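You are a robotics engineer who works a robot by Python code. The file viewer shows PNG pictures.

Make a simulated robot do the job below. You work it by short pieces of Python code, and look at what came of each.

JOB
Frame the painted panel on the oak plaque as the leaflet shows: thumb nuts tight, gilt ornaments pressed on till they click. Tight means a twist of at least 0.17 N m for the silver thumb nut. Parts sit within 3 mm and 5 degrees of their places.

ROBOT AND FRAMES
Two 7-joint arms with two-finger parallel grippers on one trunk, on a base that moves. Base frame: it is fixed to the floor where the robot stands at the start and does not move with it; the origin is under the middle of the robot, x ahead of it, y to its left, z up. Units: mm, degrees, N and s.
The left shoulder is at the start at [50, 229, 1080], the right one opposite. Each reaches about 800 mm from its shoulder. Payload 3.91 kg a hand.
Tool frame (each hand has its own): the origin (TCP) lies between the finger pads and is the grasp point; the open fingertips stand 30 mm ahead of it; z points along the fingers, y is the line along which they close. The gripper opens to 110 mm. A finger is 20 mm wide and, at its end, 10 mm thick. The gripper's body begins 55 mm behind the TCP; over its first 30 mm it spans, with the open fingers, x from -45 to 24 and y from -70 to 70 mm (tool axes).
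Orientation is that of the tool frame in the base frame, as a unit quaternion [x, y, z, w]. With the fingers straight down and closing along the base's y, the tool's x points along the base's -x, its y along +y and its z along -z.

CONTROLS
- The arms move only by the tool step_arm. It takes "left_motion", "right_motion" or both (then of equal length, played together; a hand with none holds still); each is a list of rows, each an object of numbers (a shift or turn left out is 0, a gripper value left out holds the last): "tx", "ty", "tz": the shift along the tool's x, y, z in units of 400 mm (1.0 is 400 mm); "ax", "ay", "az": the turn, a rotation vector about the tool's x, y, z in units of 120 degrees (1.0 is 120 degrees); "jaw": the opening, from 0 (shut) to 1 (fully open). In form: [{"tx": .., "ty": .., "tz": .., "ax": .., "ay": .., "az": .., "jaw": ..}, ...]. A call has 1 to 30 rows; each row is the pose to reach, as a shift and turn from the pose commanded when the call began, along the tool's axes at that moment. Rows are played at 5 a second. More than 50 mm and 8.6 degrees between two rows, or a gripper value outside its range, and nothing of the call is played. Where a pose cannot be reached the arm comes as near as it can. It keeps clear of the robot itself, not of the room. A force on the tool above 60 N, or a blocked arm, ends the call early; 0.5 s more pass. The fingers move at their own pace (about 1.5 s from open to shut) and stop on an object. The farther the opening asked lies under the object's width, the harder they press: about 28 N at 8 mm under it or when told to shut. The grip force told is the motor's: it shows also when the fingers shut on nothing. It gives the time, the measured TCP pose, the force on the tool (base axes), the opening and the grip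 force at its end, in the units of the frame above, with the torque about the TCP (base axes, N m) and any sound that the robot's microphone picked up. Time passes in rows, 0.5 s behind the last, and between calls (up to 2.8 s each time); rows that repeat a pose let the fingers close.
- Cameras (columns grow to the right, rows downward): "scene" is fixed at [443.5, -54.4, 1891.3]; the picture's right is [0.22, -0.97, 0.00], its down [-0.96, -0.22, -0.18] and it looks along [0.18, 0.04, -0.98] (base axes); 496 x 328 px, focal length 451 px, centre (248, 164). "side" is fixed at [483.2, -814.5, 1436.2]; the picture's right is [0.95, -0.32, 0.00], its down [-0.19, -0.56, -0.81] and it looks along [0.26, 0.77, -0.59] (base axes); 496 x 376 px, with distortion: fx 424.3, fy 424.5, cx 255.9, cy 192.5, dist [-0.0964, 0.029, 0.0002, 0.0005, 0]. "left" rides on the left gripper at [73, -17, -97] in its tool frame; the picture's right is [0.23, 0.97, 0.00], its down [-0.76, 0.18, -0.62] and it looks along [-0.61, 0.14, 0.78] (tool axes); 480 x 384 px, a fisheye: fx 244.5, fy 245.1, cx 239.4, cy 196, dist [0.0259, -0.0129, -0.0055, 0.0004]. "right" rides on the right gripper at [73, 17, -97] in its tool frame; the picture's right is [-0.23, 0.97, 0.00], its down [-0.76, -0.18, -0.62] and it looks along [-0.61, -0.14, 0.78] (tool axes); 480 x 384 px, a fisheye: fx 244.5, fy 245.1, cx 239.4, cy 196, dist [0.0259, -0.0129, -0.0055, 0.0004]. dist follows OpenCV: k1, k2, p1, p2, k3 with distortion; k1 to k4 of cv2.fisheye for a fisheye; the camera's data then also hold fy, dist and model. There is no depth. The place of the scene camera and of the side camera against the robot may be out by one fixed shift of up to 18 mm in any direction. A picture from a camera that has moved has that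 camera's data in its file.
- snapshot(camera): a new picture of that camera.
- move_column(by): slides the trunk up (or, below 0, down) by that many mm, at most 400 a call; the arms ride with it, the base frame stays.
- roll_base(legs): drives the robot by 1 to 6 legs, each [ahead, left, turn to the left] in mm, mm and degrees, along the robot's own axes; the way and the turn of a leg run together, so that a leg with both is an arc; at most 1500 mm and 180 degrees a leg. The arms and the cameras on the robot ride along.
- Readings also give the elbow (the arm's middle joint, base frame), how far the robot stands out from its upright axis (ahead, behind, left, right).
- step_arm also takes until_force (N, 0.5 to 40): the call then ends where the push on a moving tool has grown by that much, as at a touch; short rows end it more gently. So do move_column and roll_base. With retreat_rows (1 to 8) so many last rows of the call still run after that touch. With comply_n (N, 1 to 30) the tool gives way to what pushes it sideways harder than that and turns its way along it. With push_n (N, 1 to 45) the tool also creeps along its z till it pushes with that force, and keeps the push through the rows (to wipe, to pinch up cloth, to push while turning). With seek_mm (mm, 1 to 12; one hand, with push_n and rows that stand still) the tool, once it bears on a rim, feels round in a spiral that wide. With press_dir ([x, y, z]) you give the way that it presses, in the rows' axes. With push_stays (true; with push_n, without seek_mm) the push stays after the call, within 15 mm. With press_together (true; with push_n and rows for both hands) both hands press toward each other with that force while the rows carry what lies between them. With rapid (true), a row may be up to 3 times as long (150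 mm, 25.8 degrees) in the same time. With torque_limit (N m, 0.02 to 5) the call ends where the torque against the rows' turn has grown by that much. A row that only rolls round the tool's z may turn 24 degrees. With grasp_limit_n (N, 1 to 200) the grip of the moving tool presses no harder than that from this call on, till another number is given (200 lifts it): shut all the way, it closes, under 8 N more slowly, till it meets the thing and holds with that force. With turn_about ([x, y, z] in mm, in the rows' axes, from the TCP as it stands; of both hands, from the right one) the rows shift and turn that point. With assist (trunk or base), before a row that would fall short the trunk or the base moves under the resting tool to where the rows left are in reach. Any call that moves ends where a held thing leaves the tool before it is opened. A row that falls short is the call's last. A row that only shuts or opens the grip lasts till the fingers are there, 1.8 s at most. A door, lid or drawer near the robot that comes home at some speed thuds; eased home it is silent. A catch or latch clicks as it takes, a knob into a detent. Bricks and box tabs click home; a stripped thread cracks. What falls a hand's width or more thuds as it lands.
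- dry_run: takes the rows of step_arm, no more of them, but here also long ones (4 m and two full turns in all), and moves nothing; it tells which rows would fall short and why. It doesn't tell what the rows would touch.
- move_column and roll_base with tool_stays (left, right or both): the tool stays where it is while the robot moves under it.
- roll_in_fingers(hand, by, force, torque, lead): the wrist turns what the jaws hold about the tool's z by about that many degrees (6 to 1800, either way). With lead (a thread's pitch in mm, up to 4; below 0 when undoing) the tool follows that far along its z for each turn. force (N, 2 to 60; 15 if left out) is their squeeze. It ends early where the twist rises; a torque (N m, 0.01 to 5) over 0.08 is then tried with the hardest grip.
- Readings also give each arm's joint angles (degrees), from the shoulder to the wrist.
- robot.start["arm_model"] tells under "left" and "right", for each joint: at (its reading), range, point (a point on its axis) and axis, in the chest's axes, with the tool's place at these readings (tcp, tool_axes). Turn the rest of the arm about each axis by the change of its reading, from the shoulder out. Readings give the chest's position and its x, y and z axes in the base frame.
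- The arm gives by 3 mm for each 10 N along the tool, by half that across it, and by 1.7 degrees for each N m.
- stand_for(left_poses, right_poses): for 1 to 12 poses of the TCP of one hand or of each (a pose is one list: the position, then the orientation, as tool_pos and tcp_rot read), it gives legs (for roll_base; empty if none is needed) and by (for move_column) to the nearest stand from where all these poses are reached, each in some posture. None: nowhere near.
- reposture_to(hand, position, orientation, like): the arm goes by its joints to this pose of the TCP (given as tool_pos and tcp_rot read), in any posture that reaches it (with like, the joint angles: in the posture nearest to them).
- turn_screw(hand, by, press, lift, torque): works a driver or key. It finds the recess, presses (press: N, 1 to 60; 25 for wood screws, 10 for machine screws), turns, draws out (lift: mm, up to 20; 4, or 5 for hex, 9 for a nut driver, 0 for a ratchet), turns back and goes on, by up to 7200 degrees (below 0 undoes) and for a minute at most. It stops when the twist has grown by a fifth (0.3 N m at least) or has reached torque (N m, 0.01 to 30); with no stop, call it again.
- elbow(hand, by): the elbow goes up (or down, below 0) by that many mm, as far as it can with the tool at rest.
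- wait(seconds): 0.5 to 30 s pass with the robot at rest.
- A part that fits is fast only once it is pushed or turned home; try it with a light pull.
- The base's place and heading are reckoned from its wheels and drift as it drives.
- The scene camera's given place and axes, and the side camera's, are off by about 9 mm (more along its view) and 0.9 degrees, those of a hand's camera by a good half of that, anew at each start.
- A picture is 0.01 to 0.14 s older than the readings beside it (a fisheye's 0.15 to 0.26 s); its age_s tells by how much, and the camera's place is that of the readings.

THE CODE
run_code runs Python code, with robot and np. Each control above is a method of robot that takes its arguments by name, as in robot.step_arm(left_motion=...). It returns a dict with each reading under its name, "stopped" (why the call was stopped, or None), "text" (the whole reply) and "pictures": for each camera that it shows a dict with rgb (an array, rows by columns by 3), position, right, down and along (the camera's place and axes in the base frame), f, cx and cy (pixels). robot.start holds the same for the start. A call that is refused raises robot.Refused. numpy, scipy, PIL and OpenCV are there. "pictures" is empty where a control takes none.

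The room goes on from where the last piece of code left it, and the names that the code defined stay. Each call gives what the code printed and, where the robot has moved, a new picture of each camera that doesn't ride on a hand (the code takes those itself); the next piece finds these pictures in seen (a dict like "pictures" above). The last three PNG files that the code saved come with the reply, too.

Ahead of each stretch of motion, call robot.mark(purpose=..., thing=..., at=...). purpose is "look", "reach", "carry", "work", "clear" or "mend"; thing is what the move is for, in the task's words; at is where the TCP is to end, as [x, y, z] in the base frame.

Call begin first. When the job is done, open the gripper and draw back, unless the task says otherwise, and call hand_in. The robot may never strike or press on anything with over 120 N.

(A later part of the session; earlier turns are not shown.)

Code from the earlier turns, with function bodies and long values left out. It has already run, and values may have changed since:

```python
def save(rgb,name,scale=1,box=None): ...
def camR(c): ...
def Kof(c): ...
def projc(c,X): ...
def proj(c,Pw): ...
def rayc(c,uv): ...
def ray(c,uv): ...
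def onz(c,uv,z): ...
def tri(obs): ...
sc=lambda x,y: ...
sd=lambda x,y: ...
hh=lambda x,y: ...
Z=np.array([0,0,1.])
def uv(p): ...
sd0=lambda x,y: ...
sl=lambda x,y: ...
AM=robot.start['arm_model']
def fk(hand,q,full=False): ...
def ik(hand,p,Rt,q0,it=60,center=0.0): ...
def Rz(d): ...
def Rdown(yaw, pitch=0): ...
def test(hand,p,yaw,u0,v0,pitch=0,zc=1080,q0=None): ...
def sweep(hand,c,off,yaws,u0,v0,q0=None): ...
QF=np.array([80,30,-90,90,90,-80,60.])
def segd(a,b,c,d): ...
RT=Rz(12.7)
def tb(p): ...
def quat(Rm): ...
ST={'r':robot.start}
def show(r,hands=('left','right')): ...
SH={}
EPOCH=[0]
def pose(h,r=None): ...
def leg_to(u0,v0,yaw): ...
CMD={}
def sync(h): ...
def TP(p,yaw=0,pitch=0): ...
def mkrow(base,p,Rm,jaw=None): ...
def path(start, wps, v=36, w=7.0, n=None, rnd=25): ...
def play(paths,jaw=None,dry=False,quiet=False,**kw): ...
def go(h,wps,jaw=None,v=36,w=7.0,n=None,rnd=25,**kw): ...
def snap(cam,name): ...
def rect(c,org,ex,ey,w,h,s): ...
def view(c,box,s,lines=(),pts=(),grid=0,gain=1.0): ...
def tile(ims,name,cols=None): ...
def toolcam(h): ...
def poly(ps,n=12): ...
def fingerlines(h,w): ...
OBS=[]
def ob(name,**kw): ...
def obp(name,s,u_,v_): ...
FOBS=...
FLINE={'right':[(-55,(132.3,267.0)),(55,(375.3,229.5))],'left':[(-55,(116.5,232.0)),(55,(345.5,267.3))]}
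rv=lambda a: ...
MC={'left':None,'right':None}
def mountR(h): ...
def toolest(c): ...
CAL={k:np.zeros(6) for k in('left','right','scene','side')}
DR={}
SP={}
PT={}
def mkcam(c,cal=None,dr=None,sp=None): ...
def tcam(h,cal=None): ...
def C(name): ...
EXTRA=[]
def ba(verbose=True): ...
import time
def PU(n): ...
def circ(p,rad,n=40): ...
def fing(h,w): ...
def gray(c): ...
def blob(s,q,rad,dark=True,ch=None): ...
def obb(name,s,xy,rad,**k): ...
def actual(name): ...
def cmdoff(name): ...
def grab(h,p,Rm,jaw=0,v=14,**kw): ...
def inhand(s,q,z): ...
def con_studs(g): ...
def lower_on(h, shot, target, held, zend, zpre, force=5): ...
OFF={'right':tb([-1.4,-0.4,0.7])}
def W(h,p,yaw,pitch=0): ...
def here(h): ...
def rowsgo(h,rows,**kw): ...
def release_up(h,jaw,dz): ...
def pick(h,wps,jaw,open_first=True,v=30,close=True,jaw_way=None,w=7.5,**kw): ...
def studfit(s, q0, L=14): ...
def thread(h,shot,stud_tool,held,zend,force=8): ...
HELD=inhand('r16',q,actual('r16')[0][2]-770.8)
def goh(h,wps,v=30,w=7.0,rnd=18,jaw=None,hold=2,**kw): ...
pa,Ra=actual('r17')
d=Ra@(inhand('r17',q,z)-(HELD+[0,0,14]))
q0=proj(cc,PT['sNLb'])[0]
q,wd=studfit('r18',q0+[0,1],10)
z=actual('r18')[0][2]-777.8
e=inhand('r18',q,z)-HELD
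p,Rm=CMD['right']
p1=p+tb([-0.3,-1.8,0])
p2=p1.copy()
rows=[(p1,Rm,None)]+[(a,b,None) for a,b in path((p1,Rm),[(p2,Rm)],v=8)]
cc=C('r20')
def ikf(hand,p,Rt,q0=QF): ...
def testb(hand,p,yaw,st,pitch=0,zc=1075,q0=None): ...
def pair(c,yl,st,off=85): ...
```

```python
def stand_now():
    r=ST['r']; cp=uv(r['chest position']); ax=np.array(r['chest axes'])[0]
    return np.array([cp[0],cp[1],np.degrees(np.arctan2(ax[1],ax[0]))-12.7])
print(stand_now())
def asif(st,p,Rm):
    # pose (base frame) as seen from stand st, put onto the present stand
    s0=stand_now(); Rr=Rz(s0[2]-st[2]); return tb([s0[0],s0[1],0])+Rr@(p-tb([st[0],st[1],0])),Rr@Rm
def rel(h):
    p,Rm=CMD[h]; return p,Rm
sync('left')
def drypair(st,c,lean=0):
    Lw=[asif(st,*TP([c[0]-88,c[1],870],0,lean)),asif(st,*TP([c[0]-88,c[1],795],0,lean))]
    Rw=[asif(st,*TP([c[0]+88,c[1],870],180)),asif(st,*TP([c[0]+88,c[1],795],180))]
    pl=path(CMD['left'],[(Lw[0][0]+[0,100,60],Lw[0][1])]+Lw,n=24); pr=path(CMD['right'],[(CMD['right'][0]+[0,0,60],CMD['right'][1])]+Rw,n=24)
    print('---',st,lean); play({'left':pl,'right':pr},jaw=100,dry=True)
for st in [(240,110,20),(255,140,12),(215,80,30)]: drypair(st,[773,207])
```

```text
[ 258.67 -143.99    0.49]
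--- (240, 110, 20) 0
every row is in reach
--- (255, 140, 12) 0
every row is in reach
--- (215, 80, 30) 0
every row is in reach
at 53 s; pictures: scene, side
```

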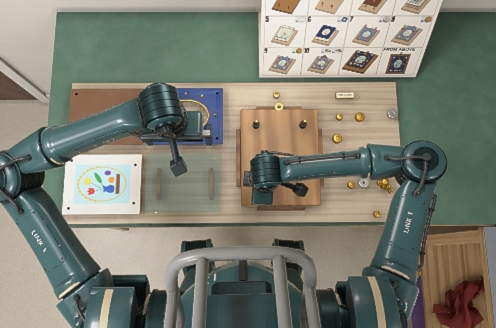

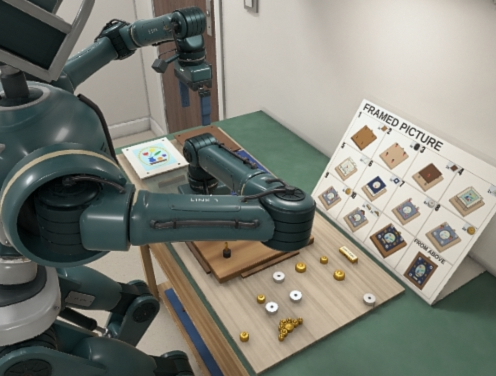

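```python
def drypair(st,c,off=88,extra=None):
    Lw=[asif(st,*TP([c[0]-off,c[1],870],0)),asif(st,*TP([c[0]-off,c[1],795],0))]
    Rw=[asif(st,*TP([c[0]+off,c[1],870],180)),asif(st,*TP([c[0]+off,c[1],795],180))]
    pl=path(CMD['left'],[(Lw[0][0]+[0,100,60],Lw[0][1])]+Lw,n=20); pr=path(CMD['right'],[(CMD['right'][0]+[0,0,60],CMD['right'][1])]+Rw,n=20)
    if extra is not None:
        s0=stand_now(); c0=uv(asif(st,tb([c[0],c[1],0]),np.eye(3))[0]); y0=s0[2]-st[2]
        c1=uv(asif(extra,tb([671,-236,0]),np.eye(3))[0]); y1=s0[2]-extra[2]-90
        for k in range(1,11):
            cc_=c0+(c1-c0)*k/10; y=y0+(y1-y0)*k/10; d=np.array([np.cos(np.radians(y)),np.sin(np.radians(y)),0]); cc_[2]=850
            pl.append(TP(cc_-off*d,y)); pr.append(TP(cc_+off*d,y+180))
    print('---',st,off,extra); play({'left':pl,'right':pr},jaw=100,dry=True)
for off in (80,70,60,40): drypair((240,110,20),[773,207],off)
drypair((240,110,20),[773,207],85,(240,-150,0))
drypair((240,110,20),[773,207],85,(240,-50,-15))
```

```text
--- (240, 110, 20) 80 None
every row is in reach
--- (240, 110, 20) 70 None
left hand would fall short: row 11, 12 (row 11: the arm would meet the other arm; short by 13.0 mm and 0.0 degrees; another posture of the arm reaches the last pose; with assist the robot looks for a place from which the rows are in reach)
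--- (240, 110, 20) 60 None
every row is in reach
--- (240, 110, 20) 40 None
left hand would fall short: row 11, 12 (row 11: the arm would meet the other arm; short by 5.0 mm and 0.0 degrees; another posture of the arm reaches the last pose; with assist the robot looks for a place from which the rows are in reach)
right hand would fall short: row 12 (row 12: the arm would meet the other arm; short by 11.0 mm and 3.0 degrees; another posture of the arm reaches the last pose; with assist the robot looks for a place from which the rows are in reach)
--- (240, 110, 20) 85 (240, -150, 0)
left hand would fall short: row 28, 29, 30 (row 28: joint 7 at its end (1 is at the shoulder); short by 1.0 mm and 4.0 degrees; another posture of the arm reaches the last pose; with assist the robot looks for a place from which the rows are in reach)
--- (240, 110, 20) 85 (240, -50, -15)
left hand would fall short: row 30 (row 30: joint 7 at its end (1 is at the shoulder); short by 5.0 mm and 6.0 degrees; another posture of the arm reaches the last pose; with assist the robot looks for a place from which the rows are in reach)
at 53 s; pictures: scene, side
```

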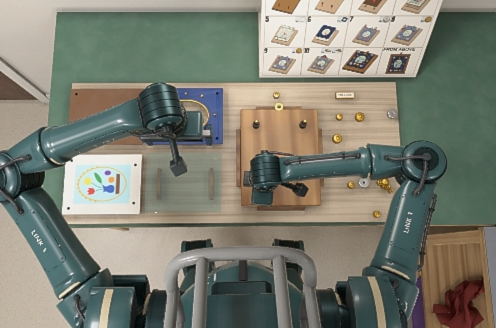

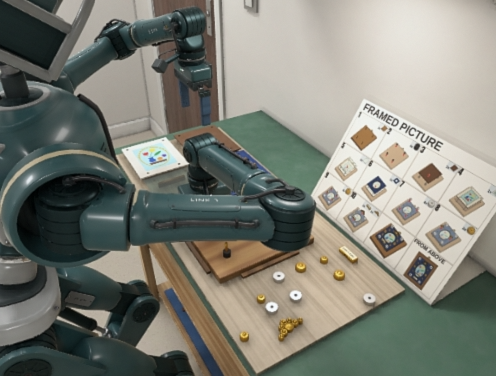

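```python
OFF['right']=np.zeros(3)
a=here('right')
robot.mark(purpose='clear',thing='black spacer',at=tb([a[0]+10,a[1],900]).tolist())
r=pick('right',[W('right',[a[0],a[1],862],85),W('right',[a[0]+12,a[1],900],90)],34,v=30,close=False)
robot.mark(purpose='reach',thing='brown backing board',at=tb([861,207,796]).tolist())
def leg_to(u0,v0,yaw):
    s=stand_now(); d=Rz(s[2]).T@np.array([u0-s[0],v0-s[1],0]); t=yaw-s[2]
    k=np.sinc(np.radians(t)/2/np.pi); l=Rz(-t/2)@d/k
    return [round(float(l[0]),1),round(float(l[1]),1),round(float(t),2)]
lg=leg_to(238,110,20); print(lg)
r=robot.roll_base(legs=[lg]); show(r); print(stand_now())
```

```text
6 rows
t 54.6 stopped: None base [287.2, -80.9, 13.1] chest [284.0, -83.5, 1072.8]
  right uvz [ 600.5  -188.73  900.7 ] yaw 89.9 zax [0.0, 0.0, -1.0] F [ 0.07 -1.04  1.1 ] M [-0.02  0.    0.  ] w 34.4 g 0.0 q [90, 26, -87, 119, 92, -93, 3]
  | right joints allow a turn about the tool's z of: [170.0, -170.0]
  meas-cmd [-1.46 -0.51  0.7 ]
[24.9, 254.8, 19.51]
t 57.5 stopped: None base [208.6, 155.4, 33.2] chest [207.6, 158.4, 1072.1]
  left uvz [ 562.58  368.95 1021.3 ] yaw 20.5 zax [0.0, -0.002, -1.0] F [ 0.01 -0.41 -0.1 ] M [ 0.03 -0.01  0.03] w 110.4 g 0.2 q [100, 37, -75, 109, -76, 107, -105]
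  right uvz [573.81 183.64 900.6 ] yaw 110.1 zax [0.0, 0.0, -1.0] F [ 1.04 -0.85  0.5 ] M [0.03 0.   0.  ] w 34.4 g 0.1 q [90, 26, -87, 119, 92, -93, 3]
[237.34 108.88  20.6 ]
at 57 s; pictures: scene, side
```

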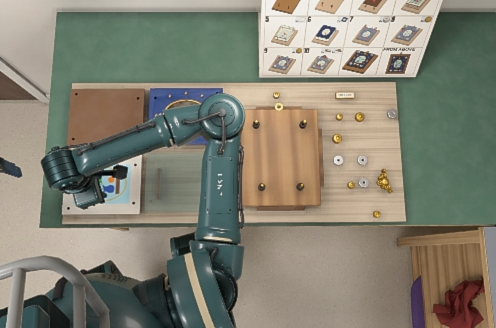

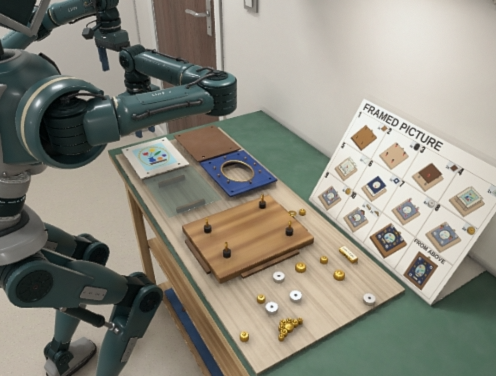

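```python
EPOCH[0]+=1; sync('left'); sync('right'); OFF={'left':np.zeros(3),'right':np.zeros(3)}
r=goh('right',[W('right',[800,200,900],160),W('right',[868,207,850],180)],jaw=90,v=36,w=7.5,hold=0)
ql,e,_=testb('left',[680,207,880],0,stand_now()); print(ql,e)
robot.mark(purpose='reach',thing='near edge of the brown backing board',at=tb([686,207,796]).tolist())
p,Rm=TP([680,207,880],0)
try:
    r=robot.reposture_to(hand='left',position=p.tolist(),orientation=quat(Rm),like=np.round(ql,1).tolist()); show(r); CMD['left']=(p,Rm)
except robot.Refused as e: print('refused',e)
c=snap('right','r21'); cc=C('r21')
view(cc,(0,0,480,300),3,[],proj(cc,[PT[n] for n in PT]),gain=1.2).save('a.png')
c=snap('left','l21'); cc=C('l21')
view(cc,(0,0,480,300),3,[],proj(cc,[PT[n] for n in PT]),gain=1.2).save('b.png')
```

```text
t 60.5 stopped: None base [208.5, 155.7, 33.2] chest [207.9, 159.2, 1073.7]
  right uvz [867.17 209.48 848.5 ] yaw -179.8 zax [0.002, -0.0, -1.0] F [-1.06 -0.17  0.2 ] M [ 0.01 -0.    0.02] w 90.2 g 0.1 q [86, 11, -87, 42, 86, -88, -128]
  | right joints allow a turn about the tool's z of: [300.0, -40.0]
  meas-cmd [-0.83  2.48 -1.5 ]
[ 93.11   2.44 -94.91  79.46  93.94 -85.89  56.13] 2.1105465562782823e-09
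t 65.7 stopped: None base [208.5, 155.7, 33.2] chest [207.4, 158.9, 1069.7]
  left uvz [680.69 208.04 878.8 ] yaw 0.2 zax [-0.004, 0.002, -1.0] F [-0.07 -0.29  0.4 ] M [0.01 0.01 0.01] w 110.4 g 0.0 q [93, 2, -94, 79, 94, -86, 56]
  right uvz [867.17 209.48 848.6 ] yaw -180.0 zax [0.004, -0.0, -1.0] F [-0.43 -0.11  0.1 ] M [-0.02  0.   -0.01] w 90.2 g 0.1 q [87, 11, -90, 42, 88, -87, -128]
   r21 camTCP-reading [-0.1  -0.16 -1.  ]
   l21 camTCP-reading [-0.28 -1.61  1.87]
at 66 s; pictures: scene, side, a.png, b.png
```

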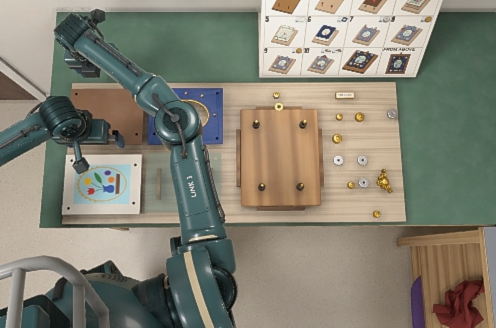

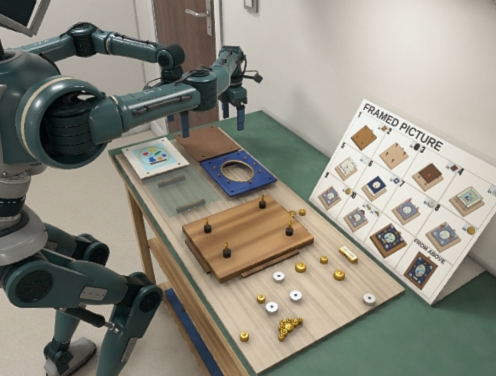

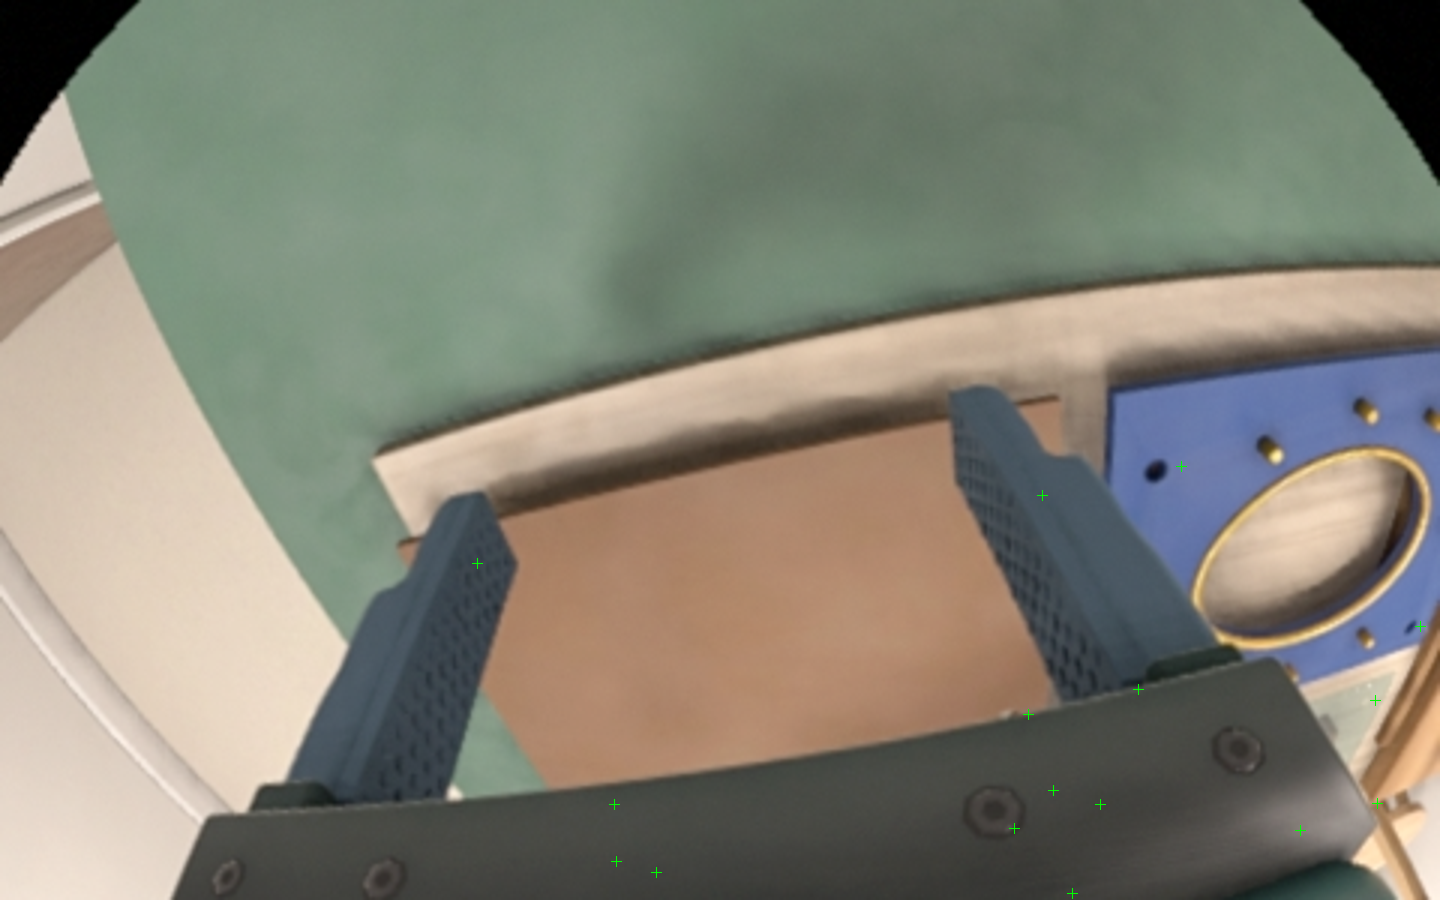

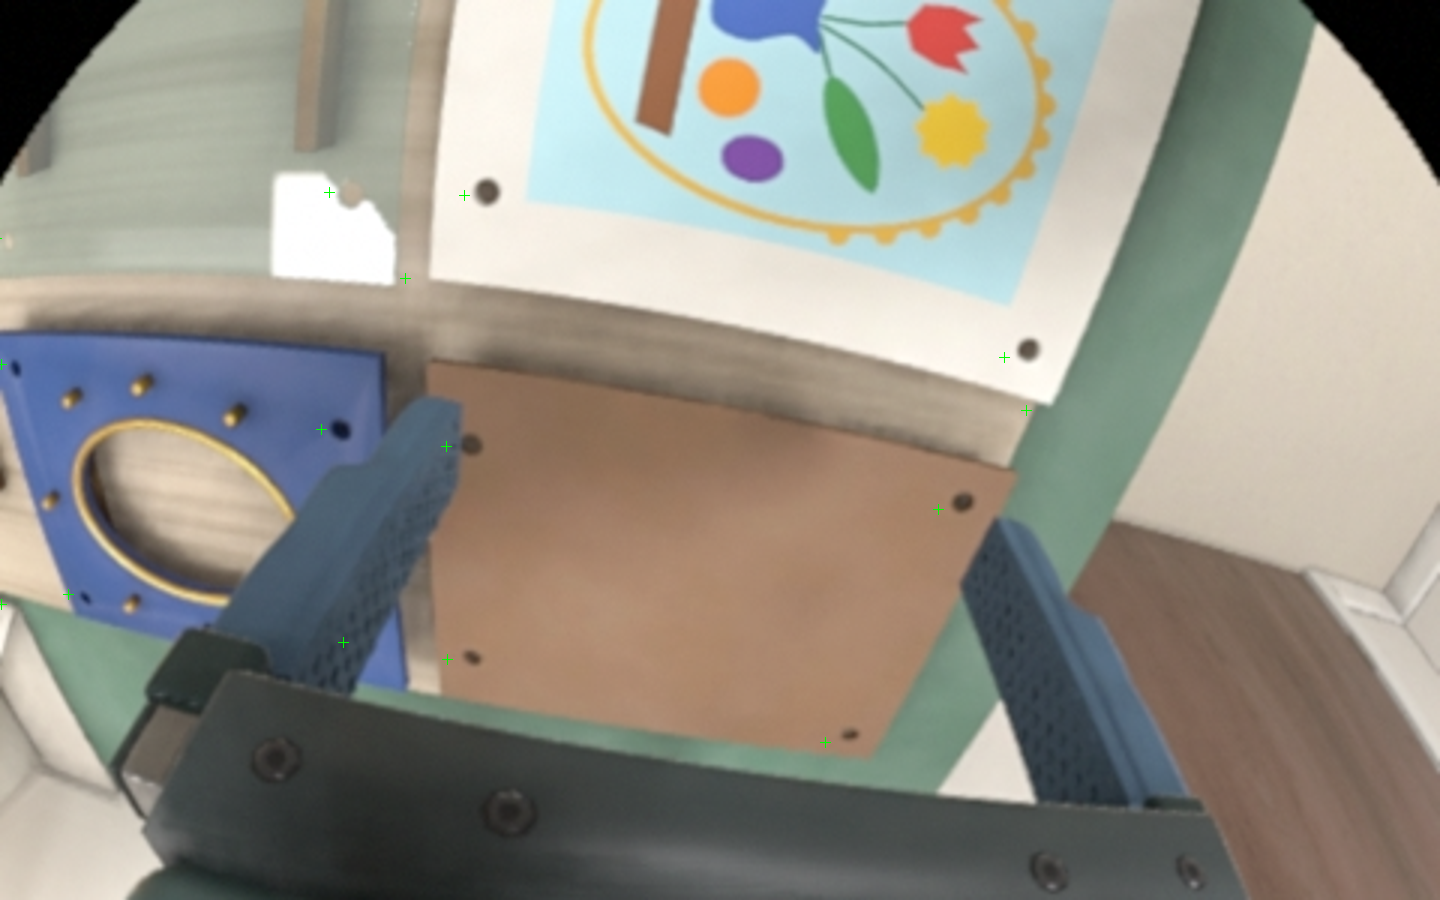

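```python
REF=1
def dr_apply(dr,p,Rm):
    Rd=rv([0,0,np.radians(dr[2])]); c0=np.array([600,-100,0.]); return Rd@(p-c0)+c0+np.array([dr[0],dr[1],0]),Rd@Rm
def dr_inv(dr,p,Rm):
    Rd=rv([0,0,np.radians(dr[2])]); c0=np.array([600,-100,0.]); return Rd.T@(p-c0-np.array([dr[0],dr[1],0]))+c0,Rd.T@Rm
def C(name):
    c=SH[name]; return mkcam(c,None,DR.get(c['epoch']) if c['cam'] in MC else None,SP.get(name))
def actual_w(name): return dr_apply(DR.get(SH[name]['epoch'],np.zeros(3)),*actual(name))
LAG={'r1','r2','r3','r4','r6','r7','r9','r11','r15','r20','l2','l21'}
SIG={}
def ba(verbose=True,only=None):
    shots=sorted({s for _,s,_ in OBS}); hs=[s for s in shots if SH[s]['cam'] in MC]
    eps=sorted({SH[s]['epoch'] for s in hs}-{REF}); names=sorted({n for n,_,_ in OBS})
    for n in names:
        if n not in PT:
            o=[(C(s),q) for m,s,q in OBS if m==n]; PT[n]=tri(o)[0] if len(o)>1 else onz(*o[0],775)
    ix={}; x0=[]; pw=[]
    def add(k,v,s): ix[k]=np.arange(len(x0),len(x0)+len(v)); x0.extend(v); pw.extend(1/np.array(s,float))
    for k in CAL: add(k,CAL[k],[4,4,4,.5,.5,.5] if k in MC else [12,12,12,.9,.9,.9])
    for e in eps: add(('e',e),DR.get(e,np.zeros(3)),[40,40,4])
    for s in hs: add(('s',s),SP.get(s,np.zeros(6)),[1.6,1.6,1.4,.2,.2,.2] if s in LAG else [.7,.7,.7,.12,.12,.12])
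    p0=len(x0)
    for n in names: add(('p',n),PT[n],[1e5]*3)
    x=np.array(x0,float); pw=np.array(pw); N=len(x)
    by={s:([n for n,t,_ in OBS if t==s],np.array([q for _,t,q in OBS if t==s])) for s in shots}
    for it in range(6):
        H=np.diag(pw**2); g=pw**2*x; g[p0:]=0; dd={}
        def acc(idx,J,e,sig,robust=True):
            w=1/sig**2/(np.sqrt(1+(e/sig)**2/4) if robust else 1+0*e); H[np.ix_(idx,idx)]+=(J.T*w)@J; g[idx]+=(J.T*w)@e
        for s in shots:
            c=SH[s]; h=c['cam']; idx=list(ix[h]); he=h in MC and c['epoch']!=REF
            if h in MC: idx+=list(ix[('s',s)])
            if he: idx+=list(ix[('e',c['epoch'])])
            mk=lambda y:mkcam(c,y[:6],y[12:15] if he else None,y[6:12] if h in MC else None)
            y=x[idx]; Pn=np.array([x[ix[('p',n)]] for n in by[s][0]]); cc=mk(y); f0=proj(cc,Pn); e=(f0-by[s][1]); dd[s]=e
            Jc=np.stack([(proj(mk(y+1e-3*np.eye(len(y))[k]),Pn)-f0)/1e-3 for k in range(len(y))],2)
            Jp=np.stack([(proj(cc,Pn+1e-3*np.eye(3)[k])-f0)/1e-3 for k in range(3)],2)
            for i,n in enumerate(by[s][0]): acc(np.r_[idx,ix[('p',n)]],np.hstack([Jc[i],Jp[i]]),e[i],SIG.get((n,s),0.5))
        for h in MC:
            def ff(y):
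                t=tcam(h,y); o=list((proj(t,[a for a,_ in FOBS[h]])-np.array([b for _,b in FOBS[h]])).ravel())
                for yy,q in FLINE[h]:
                    d=ray(t,q); n=np.cross(d,[0,0,1]); n/=np.linalg.norm(n); o.append(n@(np.array([-10,yy,0])-t['position'])*1.25)
                return np.array(o)
            y=x[ix[h]]; f0=ff(y); acc(ix[h],np.stack([(ff(y+1e-3*np.eye(6)[k])-f0)/1e-3 for k in range(6)],1),f0,0.6)
        for f in EXTRA:
            used=[]
            f(lambda n:(used.append(n),x[ix[('p',n)]])[1]); idx=np.concatenate([ix[('p',n)] for n in sorted(set(used))])
            def ff(k):
                xx=x.copy()
                if k is not None: xx[k]+=1e-3
                return np.asarray(f(lambda n:xx[ix[('p',n)]]))
            f0=ff(None); acc(idx,np.stack([(ff(k)-f0)/1e-3 for k in idx],1),f0,1.0,False)
        dx=-np.linalg.solve(H,g); x+=dx
        if np.abs(dx).max()<0.02: break
    for k in CAL: CAL[k]=x[ix[k]].copy()
    for e in eps: DR[e]=x[ix[('e',e)]].copy()
    for s in hs: SP[s]=x[ix[('s',s)]].copy()
    for n in names: PT[n]=x[ix[('p',n)]].copy()
    sg=np.sqrt(np.diag(np.linalg.inv(H)))
    if verbose:
        for k in MC: print(k,CAL[k],'+-',sg[ix[k]])
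        print('drift',DR)
        for s in shots:
            bad=[(n,np.round(e,1).tolist()) for n,e in zip(by[s][0],dd[s]) if np.abs(e).max()>1.2]
            if only is None or s in only or bad: print(s,'rms',round(np.sqrt((dd[s]**2).mean()),2),SP.get(s,''),bad)
    return {n:sg[ix[('p',n)]] for n in names}
for n,xy,rad in [('pFR',(486,191),7),('pFL',(1028,349),6),('bNL',(962,501),6),('bFR',(472,657),5),('bFL',(850,734),5),('fNL',(340,429),6)]: obb(n,'l21',xy,rad)
ob('bNR',l21=(471,444)); ob('pcFR',l21=(430,278)); ob('pcFL',l21=(1053,404)); ob('fNR',l21=(15,368)); ob('fFR',l21=(85,598)); ob('gFL',l21=(350,195))
ob('bcNR',l21=(428,364),l2=(943,407),le0=(822,699)); ob('bcNL',l21=(1016,473),l2=(1201,489),sc0=(109,577)); ob('bcFL',l21=(869,758),r21=(398,546),sc0=(125,355)); ob('bcFR',r21=(1058,402),l2=(851,619))
ob('fcNL',l21=(383,357),l2=(912,399),le0=(802,695)); ob('fcFL',l21=(407,692),r21=(1114,393),l2=(823,618)); ob('fcNR',l2=(546,319),r9=(937,568),sc0=(731,575)); ob('fcFR',l2=(520,561),r17=(255,780),sc0=(731,353))
obb('fFL','r21',(1156,470),6); ob('fNR',r21=(1412,628))
def flat(ns): return lambda g:np.array([(g(n)[2]-g(ns[0])[2])/0.25 for n in ns[1:]])
EXTRA[:]=[con_studs,flat(['bNL','bNR','bFL','bFR','bcNL','bcNR','bcFL','bcFR']),flat(['pNL','pNR','pFL','pFR','pcNL','pcNR','pcFL','pcFR']),flat(['fNL','fNR','fFL','fFR','fcNL','fcNR','fcFL','fcFR']),flat(['gNL','gNR','gFL','gFR'])]
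DR[2]=np.array([0,-8.,0])
t0=time.time();sg=ba();print(time.time()-t0)
for n in sorted(PT): print(n,uv(PT[n]),sg[n])
```

```text
pFR l21 [487.37 192.03] (486, 191)
pFL l21 [1028.55  349.66] (1028, 349)
bNL l21 [963.07 502.66] (962, 501)
bFR l21 [472.59 657.84] (472, 657)
bFL l21 [850.49 735.05] (850, 734)
fNL l21 [340.6 429.8] (340, 429)
fFL r21 [1155.9   471.67] (1156, 470)
left [ 1.47 -1.93  2.41  0.28  0.24  0.18] +- [0.4  0.42 0.5  0.15 0.14 0.11]
right [-3.17 -1.46  6.81  0.54 -0.31 -0.23] +- [0.33 0.33 0.4  0.12 0.12 0.09]
drift {0: array([-2.83,  3.74,  0.29]), 2: array([-1.74, -3.93, -0.68])}
l2 rms 0.32 [-0.71  1.37  0.52  0.01  0.1   0.11] []
l21 rms 0.22 [-0.21 -0.04  0.13  0.04 -0.28 -0.26] []
le0 rms 0.37 [0.26 0.13 0.06 0.02 0.02 0.01] [('bcNR', [0.6, -1.3])]
r1 rms 0.33 [-0.51  1.03 -0.9  -0.03 -0.13  0.2 ] []
r11 rms 0.02 [ 0.34  0.3   0.21 -0.    0.   -0.  ] []
r14 rms 0.26 [ 0.18 -0.35 -0.15 -0.01  0.04 -0.08] []
r15 rms 0.03 [ 0.99  0.29  0.24 -0.    0.    0.  ] []
r17 rms 0.29 [-0.23 -0.52  0.13 -0.    0.02 -0.01] []
r18 rms 0.12 [ 0.43 -0.11 -0.03 -0.   -0.02  0.  ] []
r2 rms 0.31 [-1.33  1.72 -0.06  0.03  0.11  0.08] []
r20 rms 0.02 [ 0.07  0.56  0.36 -0.    0.   -0.  ] []
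r21 rms 0.2 [ 0.04  0.01  0.3   0.08 -0.    0.09] []
r3 rms 0.18 [-2.24  0.69 -0.21 -0.06 -0.02  0.02] []
r4 rms 0.21 [ 0.28 -0.11 -0.44  0.07  0.02 -0.18] []
r6 rms 0.23 [-0.04  0.51 -0.5   0.05  0.1   0.03] []
r7 rms 0.01 [-0.04  0.29  0.18 -0.   -0.   -0.  ] []
r9 rms 0.12 [ 0.47 -0.79 -0.52  0.03 -0.06  0.01] []
ri0 rms 0.23 [-0.16 -0.32 -0.08 -0.04  0.02 -0.04] []
sc0 rms 0.27  []
si0 rms 0.28  []
0.3396635055541992
bFL [832.92 290.67 773.71] [1.49 1.76 0.9 ]
bFR [821.87 130.44 773.76] [1.17 1.27 0.89]
bNL [712.78 289.52 773.73] [1.23 1.64 0.87]
bNR [726.18 128.96 773.74] [0.98 1.18 0.89]
bcFL [847.22 304.48 773.62] [1.46 1.7  0.88]
bcFR [848.73 116.69 773.73] [1.13 1.32 0.88]
bcNL [697.43 302.72 773.7 ] [1.26 1.69 0.9 ]
bcNR [700.66 114.07 773.81] [0.95 1.15 0.89]
fFL [822.78  85.32 775.48] [1.03 1.2  0.77]
fFR [836.76 -74.39 775.48] [0.88 0.93 0.77]
fNL [727.    84.05 775.43] [0.9  1.09 0.74]
fNR [716.55 -75.78 775.57] [0.64 0.8  0.76]
fcFL [849.68 100.54 775.35] [1.09 1.22 0.77]
fcFR [850.89 -88.01 775.39] [1.08 1.   0.78]
fcNL [699.7   98.99 775.32] [0.92 1.13 0.78]
fcNR [702.79 -89.49 775.41] [0.67 0.83 0.77]
gFL [650.57  86.79 772.7 ] [0.86 1.07 0.85]
gFR [664.67 -72.9  772.62] [0.66 0.82 0.84]
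gNL [554.93  85.51 772.63] [0.93 1.13 0.83]
gNR [544.86 -74.53 772.57] [0.69 0.86 0.83]
lBL [ 890.48 -183.73  752.46] [1.37 1.56 1.83]
lBR [ 895.84 -603.51  752.8 ] [2.57 2.01 2.14]
nA [ 788.91 -531.07  766.02] [0.96 0.92 0.84]
nB [ 663.   -385.23  766.02] [0.62 0.55 0.84]
nC [ 663.54 -447.23  766.  ] [0.85 0.75 0.86]
nD [ 605.95 -447.59  766.04] [0.88 0.74 0.86]
oFR [ 879.03 -547.78  754.62] [1.34 1.03 1.24]
oNL [499.93 306.44 755.81] [1.33 2.1  1.97]
oNR [ 510.27 -551.13  755.99] [1.06 0.94 1.35]
pFL [656.48 288.47 774.39] [1.21 1.66 0.97]
pFR [646.41 128.37 774.4 ] [0.91 1.15 0.95]
pNL [536.69 286.82 774.4 ] [1.25 1.67 0.94]
pNR [550.59 127.27 774.39] [0.97 1.22 0.96]
pcFL [670.64 303.82 774.39] [1.25 1.73 0.97]
pcFR [673.09 113.73 774.43] [0.92 1.13 0.95]
pcNL [521.91 301.22 774.42] [1.29 1.72 0.97]
pcNR [524.3  111.82 774.36] [0.97 1.19 0.96]
qFL [ 794.28 -135.07  773.49] [1.29 1.31 1.56]
qFR [ 795.6  -333.01  773.86] [1.07 0.86 1.25]
qNL [ 545.95 -139.28  775.5 ] [0.94 1.23 1.57]
qNR [ 548.11 -334.77  773.68] [0.9  0.69 1.24]
sFLb [ 749.57 -174.55  776.53] [0.58 0.66 0.73]
sFLt [ 749.54 -174.56  814.45] [0.59 0.65 0.64]
sFRb [ 751.14 -294.48  776.5 ] [0.56 0.56 0.74]
sFRt [ 751.15 -294.46  814.49] [0.56 0.57 0.66]
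sNLb [ 589.98 -188.38  776.53] [0.42 0.55 0.73]
sNLt [ 589.97 -188.45  814.4 ] [0.43 0.55 0.65]
sNRb [ 591.06 -284.31  776.52] [0.47 0.52 0.74]
sNRt [ 591.06 -284.28  814.5 ] [0.47 0.52 0.66]
spA [ 846.19 -360.94  769.65] [0.77 0.66 0.86]
spB [ 843.96 -277.05  769.65] [0.73 0.76 0.86]
spC [ 808.92 -497.27  769.64] [0.92 0.84 0.87]
spD [ 605.18 -386.14  769.67] [0.86 0.72 0.87]
at 66 s; pictures: none, as the robot has not moved
```

```python
def W(h,p,yaw,pitch=0):
    a,b=dr_inv(DR.get(EPOCH[0],np.zeros(3)),*TP(p,yaw,pitch)); return a+OFF[h],b
def here(h): return uv(dr_apply(DR.get(EPOCH[0],np.zeros(3)),CMD[h][0]-OFF[h],CMD[h][1])[0])
def dirv(y): return np.array([np.cos(np.radians(y)),np.sin(np.radians(y)),0])
def both(wl,wr,jaw=None,v=30,w=6.5,hold=2,n=None,**kw):
    if n is None: n=max(len(path(CMD['left'],wl,v=v,w=w)),len(path(CMD['right'],wr,v=v,w=w)))
    pl=path(CMD['left'],wl,v=v,w=w,n=n,rnd=15); pr=path(CMD['right'],wr,v=v,w=w,n=n,rnd=15)
    return play({'left':pl+[pl[-1]]*hold,'right':pr+[pr[-1]]*hold},jaw=jaw,**kw)
cB=np.array([773.5,209.6,0]); yB=0.7
r=both([W('left',cB-88.2*dirv(yB)+[0,0,816],yB)],[W('right',cB+88.2*dirv(yB)+[0,0,816],yB+180)],jaw=44,v=14)
c=snap('right','r22'); cc=C('r22')
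def outline(cc,ns): return proj(cc,poly([PT[n] for n in ns+ns[:1]],20))
view(cc,(0,0,480,300),3,[outline(cc,['bcNL','bcNR','bcFR','bcFL'])],proj(cc,[PT[n] for n in PT]),gain=1.2).save('a.png')
c=snap('left','l22'); cc=C('l22')
view(cc,(0,0,480,300),3,[outline(cc,['bcNL','bcNR','bcFR','bcFL']),outline(cc,['pcNL','pcNR','pcFR','pcFL'])],proj(cc,[PT[n] for n in PT]),gain=1.2).save('b.png')
```

```text
t 67.6 stopped: None base [208.5, 155.7, 33.2] chest [207.4, 158.9, 1069.7]
  left uvz [683.21 214.24 816.3 ] yaw 1.3 zax [0.006, 0.003, -1.0] F [ 0.42  0.52 -0.8 ] M [-0.01  0.    0.02] w 43.7 g 0.0 q [87, 3, -98, 78, 88, -81, 56]
  right uvz [858.15 220.84 815.6 ] yaw -178.4 zax [0.002, -0.002, -1.0] F [ 0.39 -0.09 -0.3 ] M [0.02 0.04 0.02] w 43.6 g 0.0 q [84, 9, -90, 41, 86, -84, -129]
  | left joints allow a turn about the tool's z of: [220.0, -110.0]
  | right joints allow a turn about the tool's z of: [300.0, -40.0]
  meas-cmd left [0.56 0.83 0.3 ] [ 0.27 -0.31 -0.07]
  meas-cmd right [-0.85  3.19 -0.4 ] [-0.1  -0.13  0.17]
   r22 camTCP-reading [ 1.2   0.9  -1.16]
   l22 camTCP-reading [ 0.61  0.7  -0.27]
at 68 s; pictures: scene, side, a.png, b.png
```

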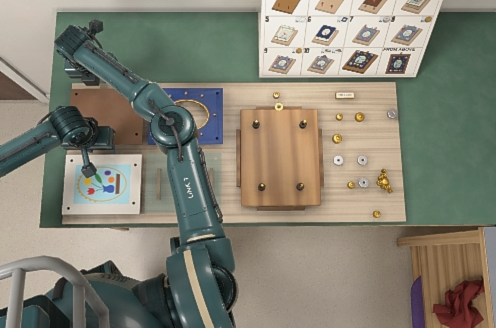

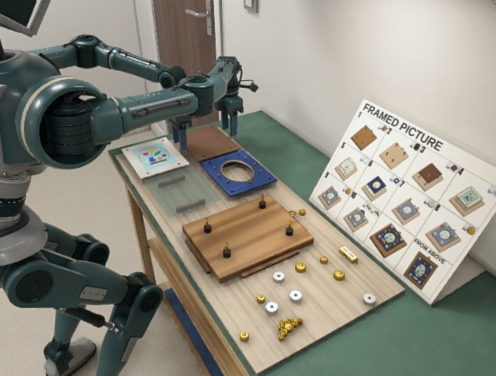

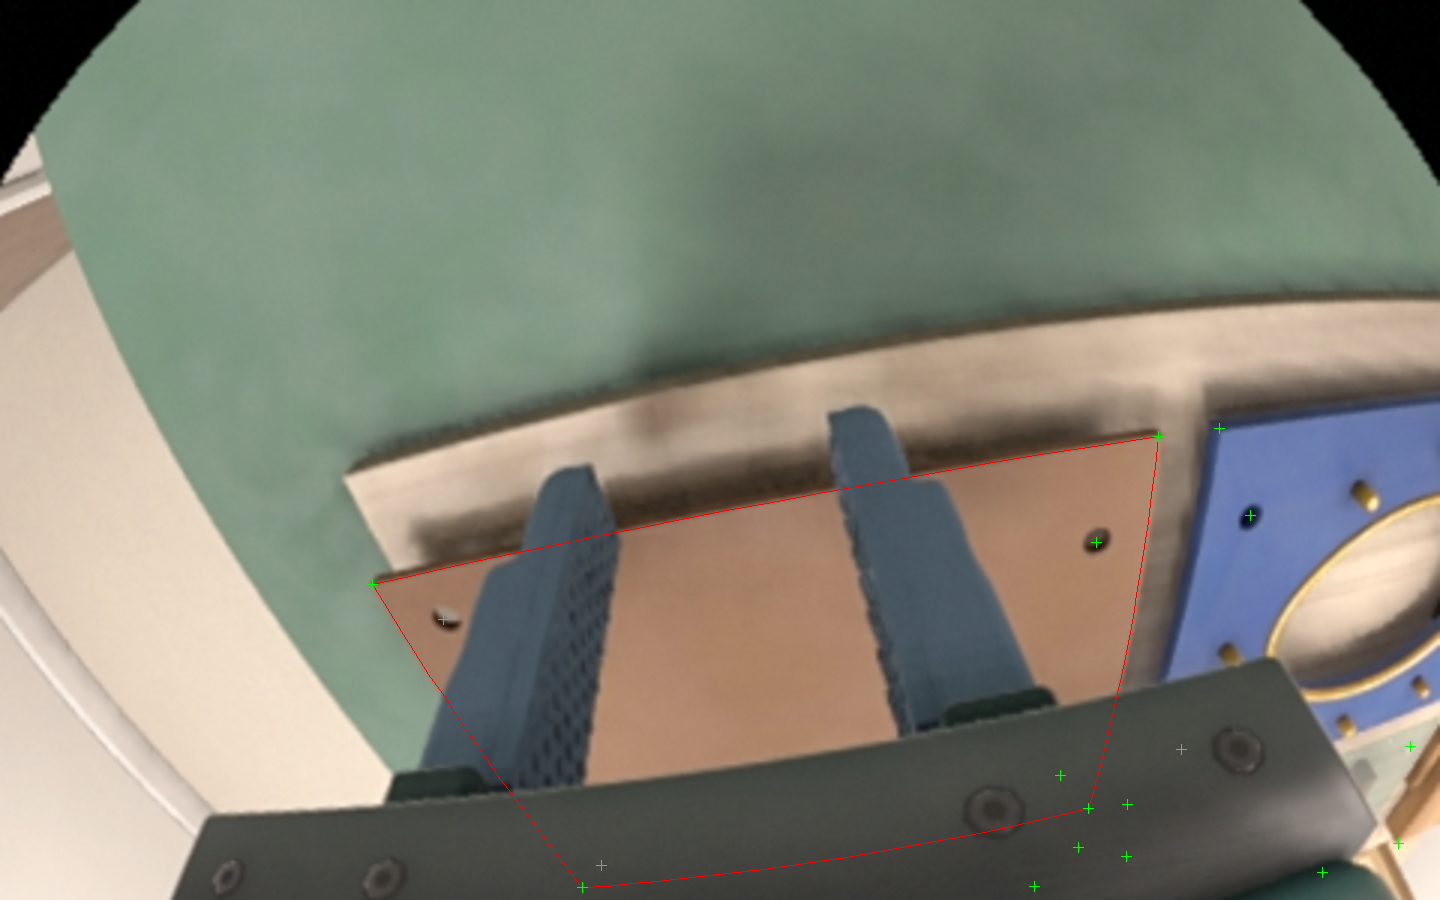

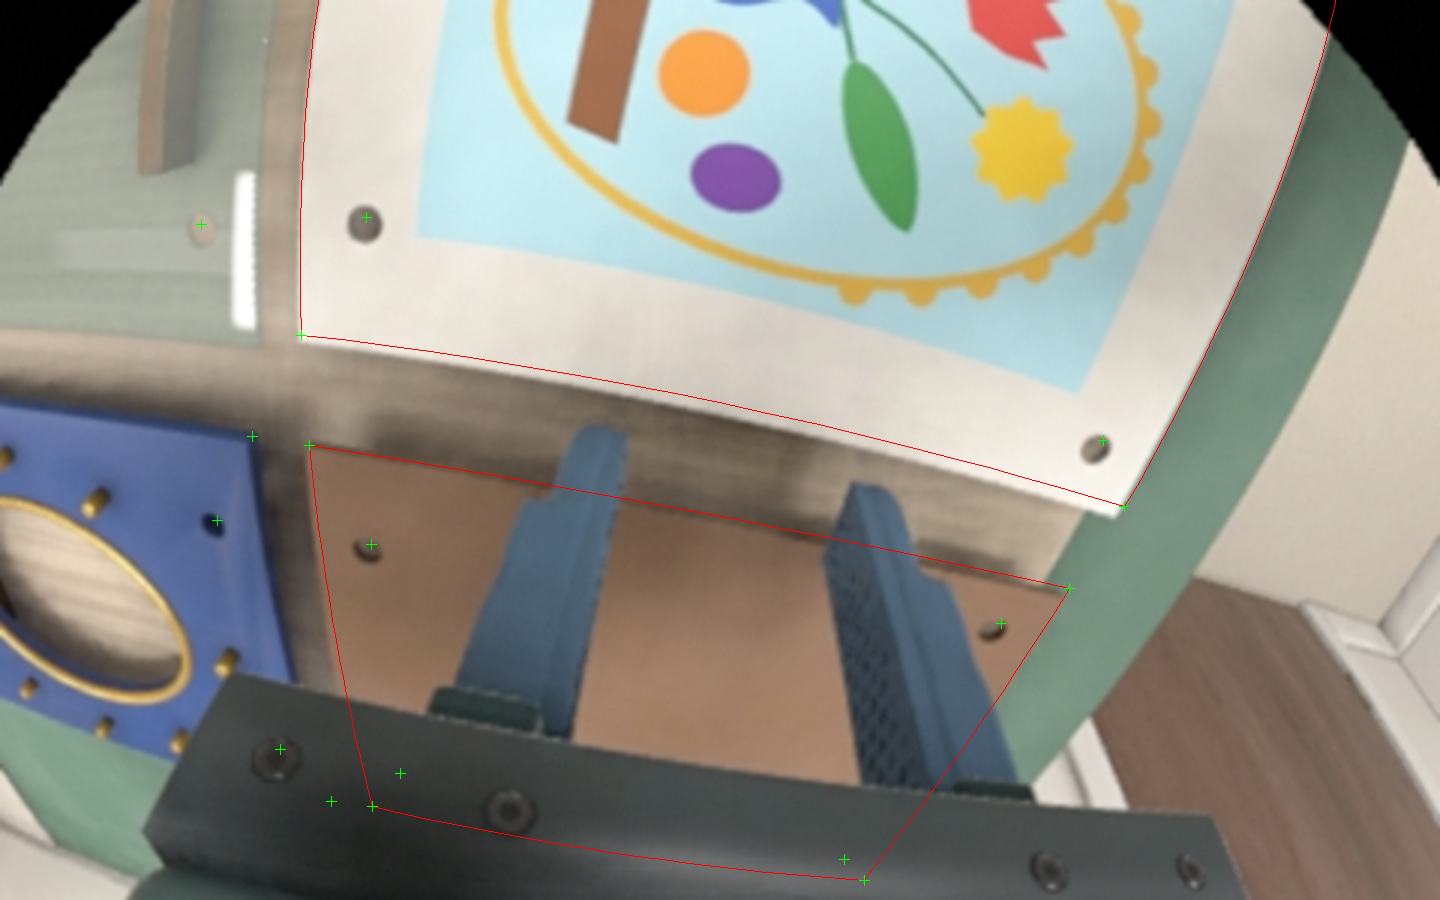

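```python
for n,xy,rad in [('pFR',(365,224),9),('pFL',(1095,448),8),('bNR',(369,549),7),('fNL',(213,524),6)]: obb(n,'l22',xy,rad)
ob('bNL',l22=(992,629),); ob('gFL',l22=(202,229)); ob('pcFR',l22=(298,341)); ob('pcFL',l22=(1116,517)); ob('bcNR',l22=(305,449)); ob('bcNL',l22=(1062,595))
ob('bFL',r22=(446,618)); obb('bFR','r22',(1097,541),7); obb('fFL','r22',(1250,516),6); ob('bcFR',r22=(1159,437)); ob('bcFL',r22=(374,584)); ob('fcFL',r22=(1215,430))
FOBS['right']+=[([10,21.8,30],hh(828,412)),([10,-21.8,30],hh(593,464))]
FOBS['left']+=[([10,21.85,30],hh(853,482)),([10,-21.85,30],hh(628,434))]
sg=ba(only=['l21','r21','l22','r22'])
for n in ['bcNL','bcNR','bcFL','bcFR','pcFL','pcFR','sFLb','sFLt']: print(n,uv(PT[n]),sg[n])
def setoff(*shots):
    for s in shots:
        h=SH[s]['cam']; OFF[h]=SH[s]['cp']-actual(s)[0]
        pw_,Rw=actual_w(s); Rw=RT.T@Rw
        print(h,'OFF',uv(OFF[h]),'true',uv(pw_),'yaw',round(np.degrees(np.arctan2(-Rw[1,0],-Rw[0,0])),2),'zax',np.round(Rw[:,2],3).tolist())
setoff('l22','r22')
for s in('l22','r22'):
    pw_,Rw=actual_w(s); print(s,[Rw.T@(PT[n]-pw_) for n in (['bcNL','bcNR','pcFL','pcFR'] if s[0]=='l' else ['bcFL','bcFR'])])
```

```text
pFR l22 [365.1 224.5] (365, 224)
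pFL l22 [1096.39  449.49] (1095, 448)
bNR l22 [367.19 553.83] (369, 549)
fNL l22 [212.92 525.17] (213, 524)
bFR r22 [1097.37  541.86] (1097, 541)
fFL r22 [1250.04  517.53] (1250, 516)
left [ 1.48 -2.03  2.74  0.24  0.19  0.24] +- [0.37 0.38 0.46 0.14 0.13 0.1 ]
right [-3.19 -1.62  6.86  0.52 -0.36 -0.21] +- [0.31 0.31 0.38 0.12 0.11 0.08]
drift {0: array([-2.4 ,  3.39,  0.26]), 2: array([-1.54, -4.93, -0.48])}
l2 rms 0.34 [-0.58  1.29  0.45 -0.03  0.09  0.08] [('fcFL', [1.3, -0.3])]
l21 rms 0.29 [ 1.13  0.1   0.01  0.04 -0.34 -0.47] []
l22 rms 0.28 [-0.7   0.45 -0.02  0.02  0.06  0.13] []
le0 rms 0.37 [ 0.26  0.03  0.04  0.01  0.01 -0.01] [('bcNR', [0.6, -1.4])]
r21 rms 0.17 [ 0.06 -0.26  0.14  0.06 -0.01  0.06] []
r22 rms 0.27 [ 0.43 -0.22  0.31 -0.   -0.01  0.03] []
bcNL [696.67 301.38 774.04] [1.2  1.35 0.64]
bcNR [699.88 113.36 774.16] [0.89 0.97 0.63]
bcFL [845.9  303.45 773.99] [1.35 1.29 0.63]
bcFR [847.86 116.36 774.07] [1.   1.1  0.63]
pcFL [670.49 302.52 774.55] [1.19 1.43 0.76]
pcFR [672.73 113.08 774.58] [0.87 0.95 0.73]
sFLb [ 749.41 -174.6   776.58] [0.56 0.63 0.64]
sFLt [ 749.38 -174.61  814.46] [0.57 0.63 0.57]
left OFF [-0.15 -1.66 -0.02] true [683.96 209.58 816.02] yaw 0.92 zax [0.004, 0.003, -1.0]
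right OFF [-0.2  -3.35  0.72] true [860.4  214.03 815.28] yaw -178.89 zax [0.003, -0.002, -1.0]
l22 [array([-14.02,  91.46,  42.32]), array([-14.22, -96.6 ,  41.62]), array([12.14, 93.02, 41.71]), array([ 12.93, -96.44,  41.09])]
r22 [array([-12.88, -89.77,  41.07]), array([-14.54,  97.33,  41.35])]
at 68 s; pictures: none, as the robot has not moved
```

```python
cB=uv(np.mean([PT[n] for n in ['bcNL','bcNR','bcFL','bcFR']],0)); cB[2]=0; yB=0.7; print(cB)
robot.mark(purpose='reach',thing='long edges of the brown backing board',at=tb(cB-85*dirv(yB)+[0,0,793]).tolist())
wl=[W('left',cB-87.8*dirv(yB)+[0,0,z],yB-0.1) for z in(810,793)]; wr=[W('right',cB+87.6*dirv(yB)+[0,0,z],yB+179.7) for z in(810,793)]
r=both(wl,wr,v=8,hold=0,until_force=6)
assert not r['stopped']
def midpoint_r():
    pl,pr=pose('left')[0],pose('right')[0]; m=(pl+pr)/2-20*Z
    return (CMD['right'][1].T@(m-pr)).tolist()
robot.mark(purpose='work',thing='clasp the brown backing board',at=tb(cB-85*dirv(yB)+[0,0,793]).tolist())
z0=[dict(tx=0,ty=0,tz=0,ax=0,ay=0,az=0)]*6
r=robot.step_arm(left_motion=z0,right_motion=z0,push_n=12,press_together=True,turn_about=midpoint_r()); show(r)
for h in('left','right'): print(h,uv(pose(h)[0]-CMD[h][0]))
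c=snap('right','r23'); cc=C('r23')
view(cc,(0,0,480,300),3,[outline(cc,['bcNL','bcNR','bcFR','bcFL'])],[],gain=1.2).save('a.png')
c=snap('left','l23'); cc=C('l23')
view(cc,(0,0,480,300),3,[outline(cc,['bcNL','bcNR','bcFR','bcFL']),outline(cc,['pcNL','pcNR','pcFR','pcFL'])],[],gain=1.2).save('b.png')
```

```text
[772.58 208.64   0.  ]
t 69.2 stopped: None base [208.5, 155.7, 33.2] chest [207.4, 159.0, 1069.7]
  left uvz [682.92 212.46 793.1 ] yaw 1.3 zax [0.004, 0.004, -1.0] F [0.77 0.24 0.1 ] M [-0.   -0.01 -0.02] w 43.7 g 0.1 q [85, 2, -99, 77, 87, -80, 56]
  right uvz [859.   217.37 792.8 ] yaw -178.9 zax [0.004, -0.002, -1.0] F [-0.36  0.7   0.7 ] M [-0.01 -0.01  0.01] w 43.6 g 0.1 q [81, 9, -90, 40, 85, -82, -129]
  | left joints allow a turn about the tool's z of: [220.0, -120.0]
  | right joints allow a turn about the tool's z of: [300.0, -40.0]
  meas-cmd left [-0.58  1.05  0.12] [ 0.25 -0.2   0.23]
  meas-cmd right [ 0.19  4.04 -0.92] [-0.09 -0.24  0.2 ]
t 70.5 stopped: None base [208.5, 155.7, 33.2] chest [207.3, 158.8, 1069.7]
  left uvz [686.1  211.13 794.1 ] yaw 0.9 zax [-0.014, 0.001, -1.0] F [-12.   -1.4   1.3] M [0.05 0.2  0.  ] w 43.6 g 0.0 q [84, 1, -99, 74, 88, -80, 54]
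  right uvz [854.25 215.37 795.2 ] yaw -179.1 zax [0.014, -0.001, -1.0] F [11.23  0.24  0.1 ] M [ 0.   -0.22  0.09] w 43.7 g 0.1 q [81, 11, -90, 44, 84, -82, -126]
  | left joints allow a turn about the tool's z of: [220.0, -120.0]
  | right joints allow a turn about the tool's z of: [300.0, -40.0]
left [ 2.6  -0.28  1.12]
right [-4.57  2.04  1.48]
   r23 camTCP-reading [ 0.94  0.07 -1.33]
   l23 camTCP-reading [ 0.35 -0.41 -1.48]
at 71 s; pictures: scene, side, a.png, b.png
```

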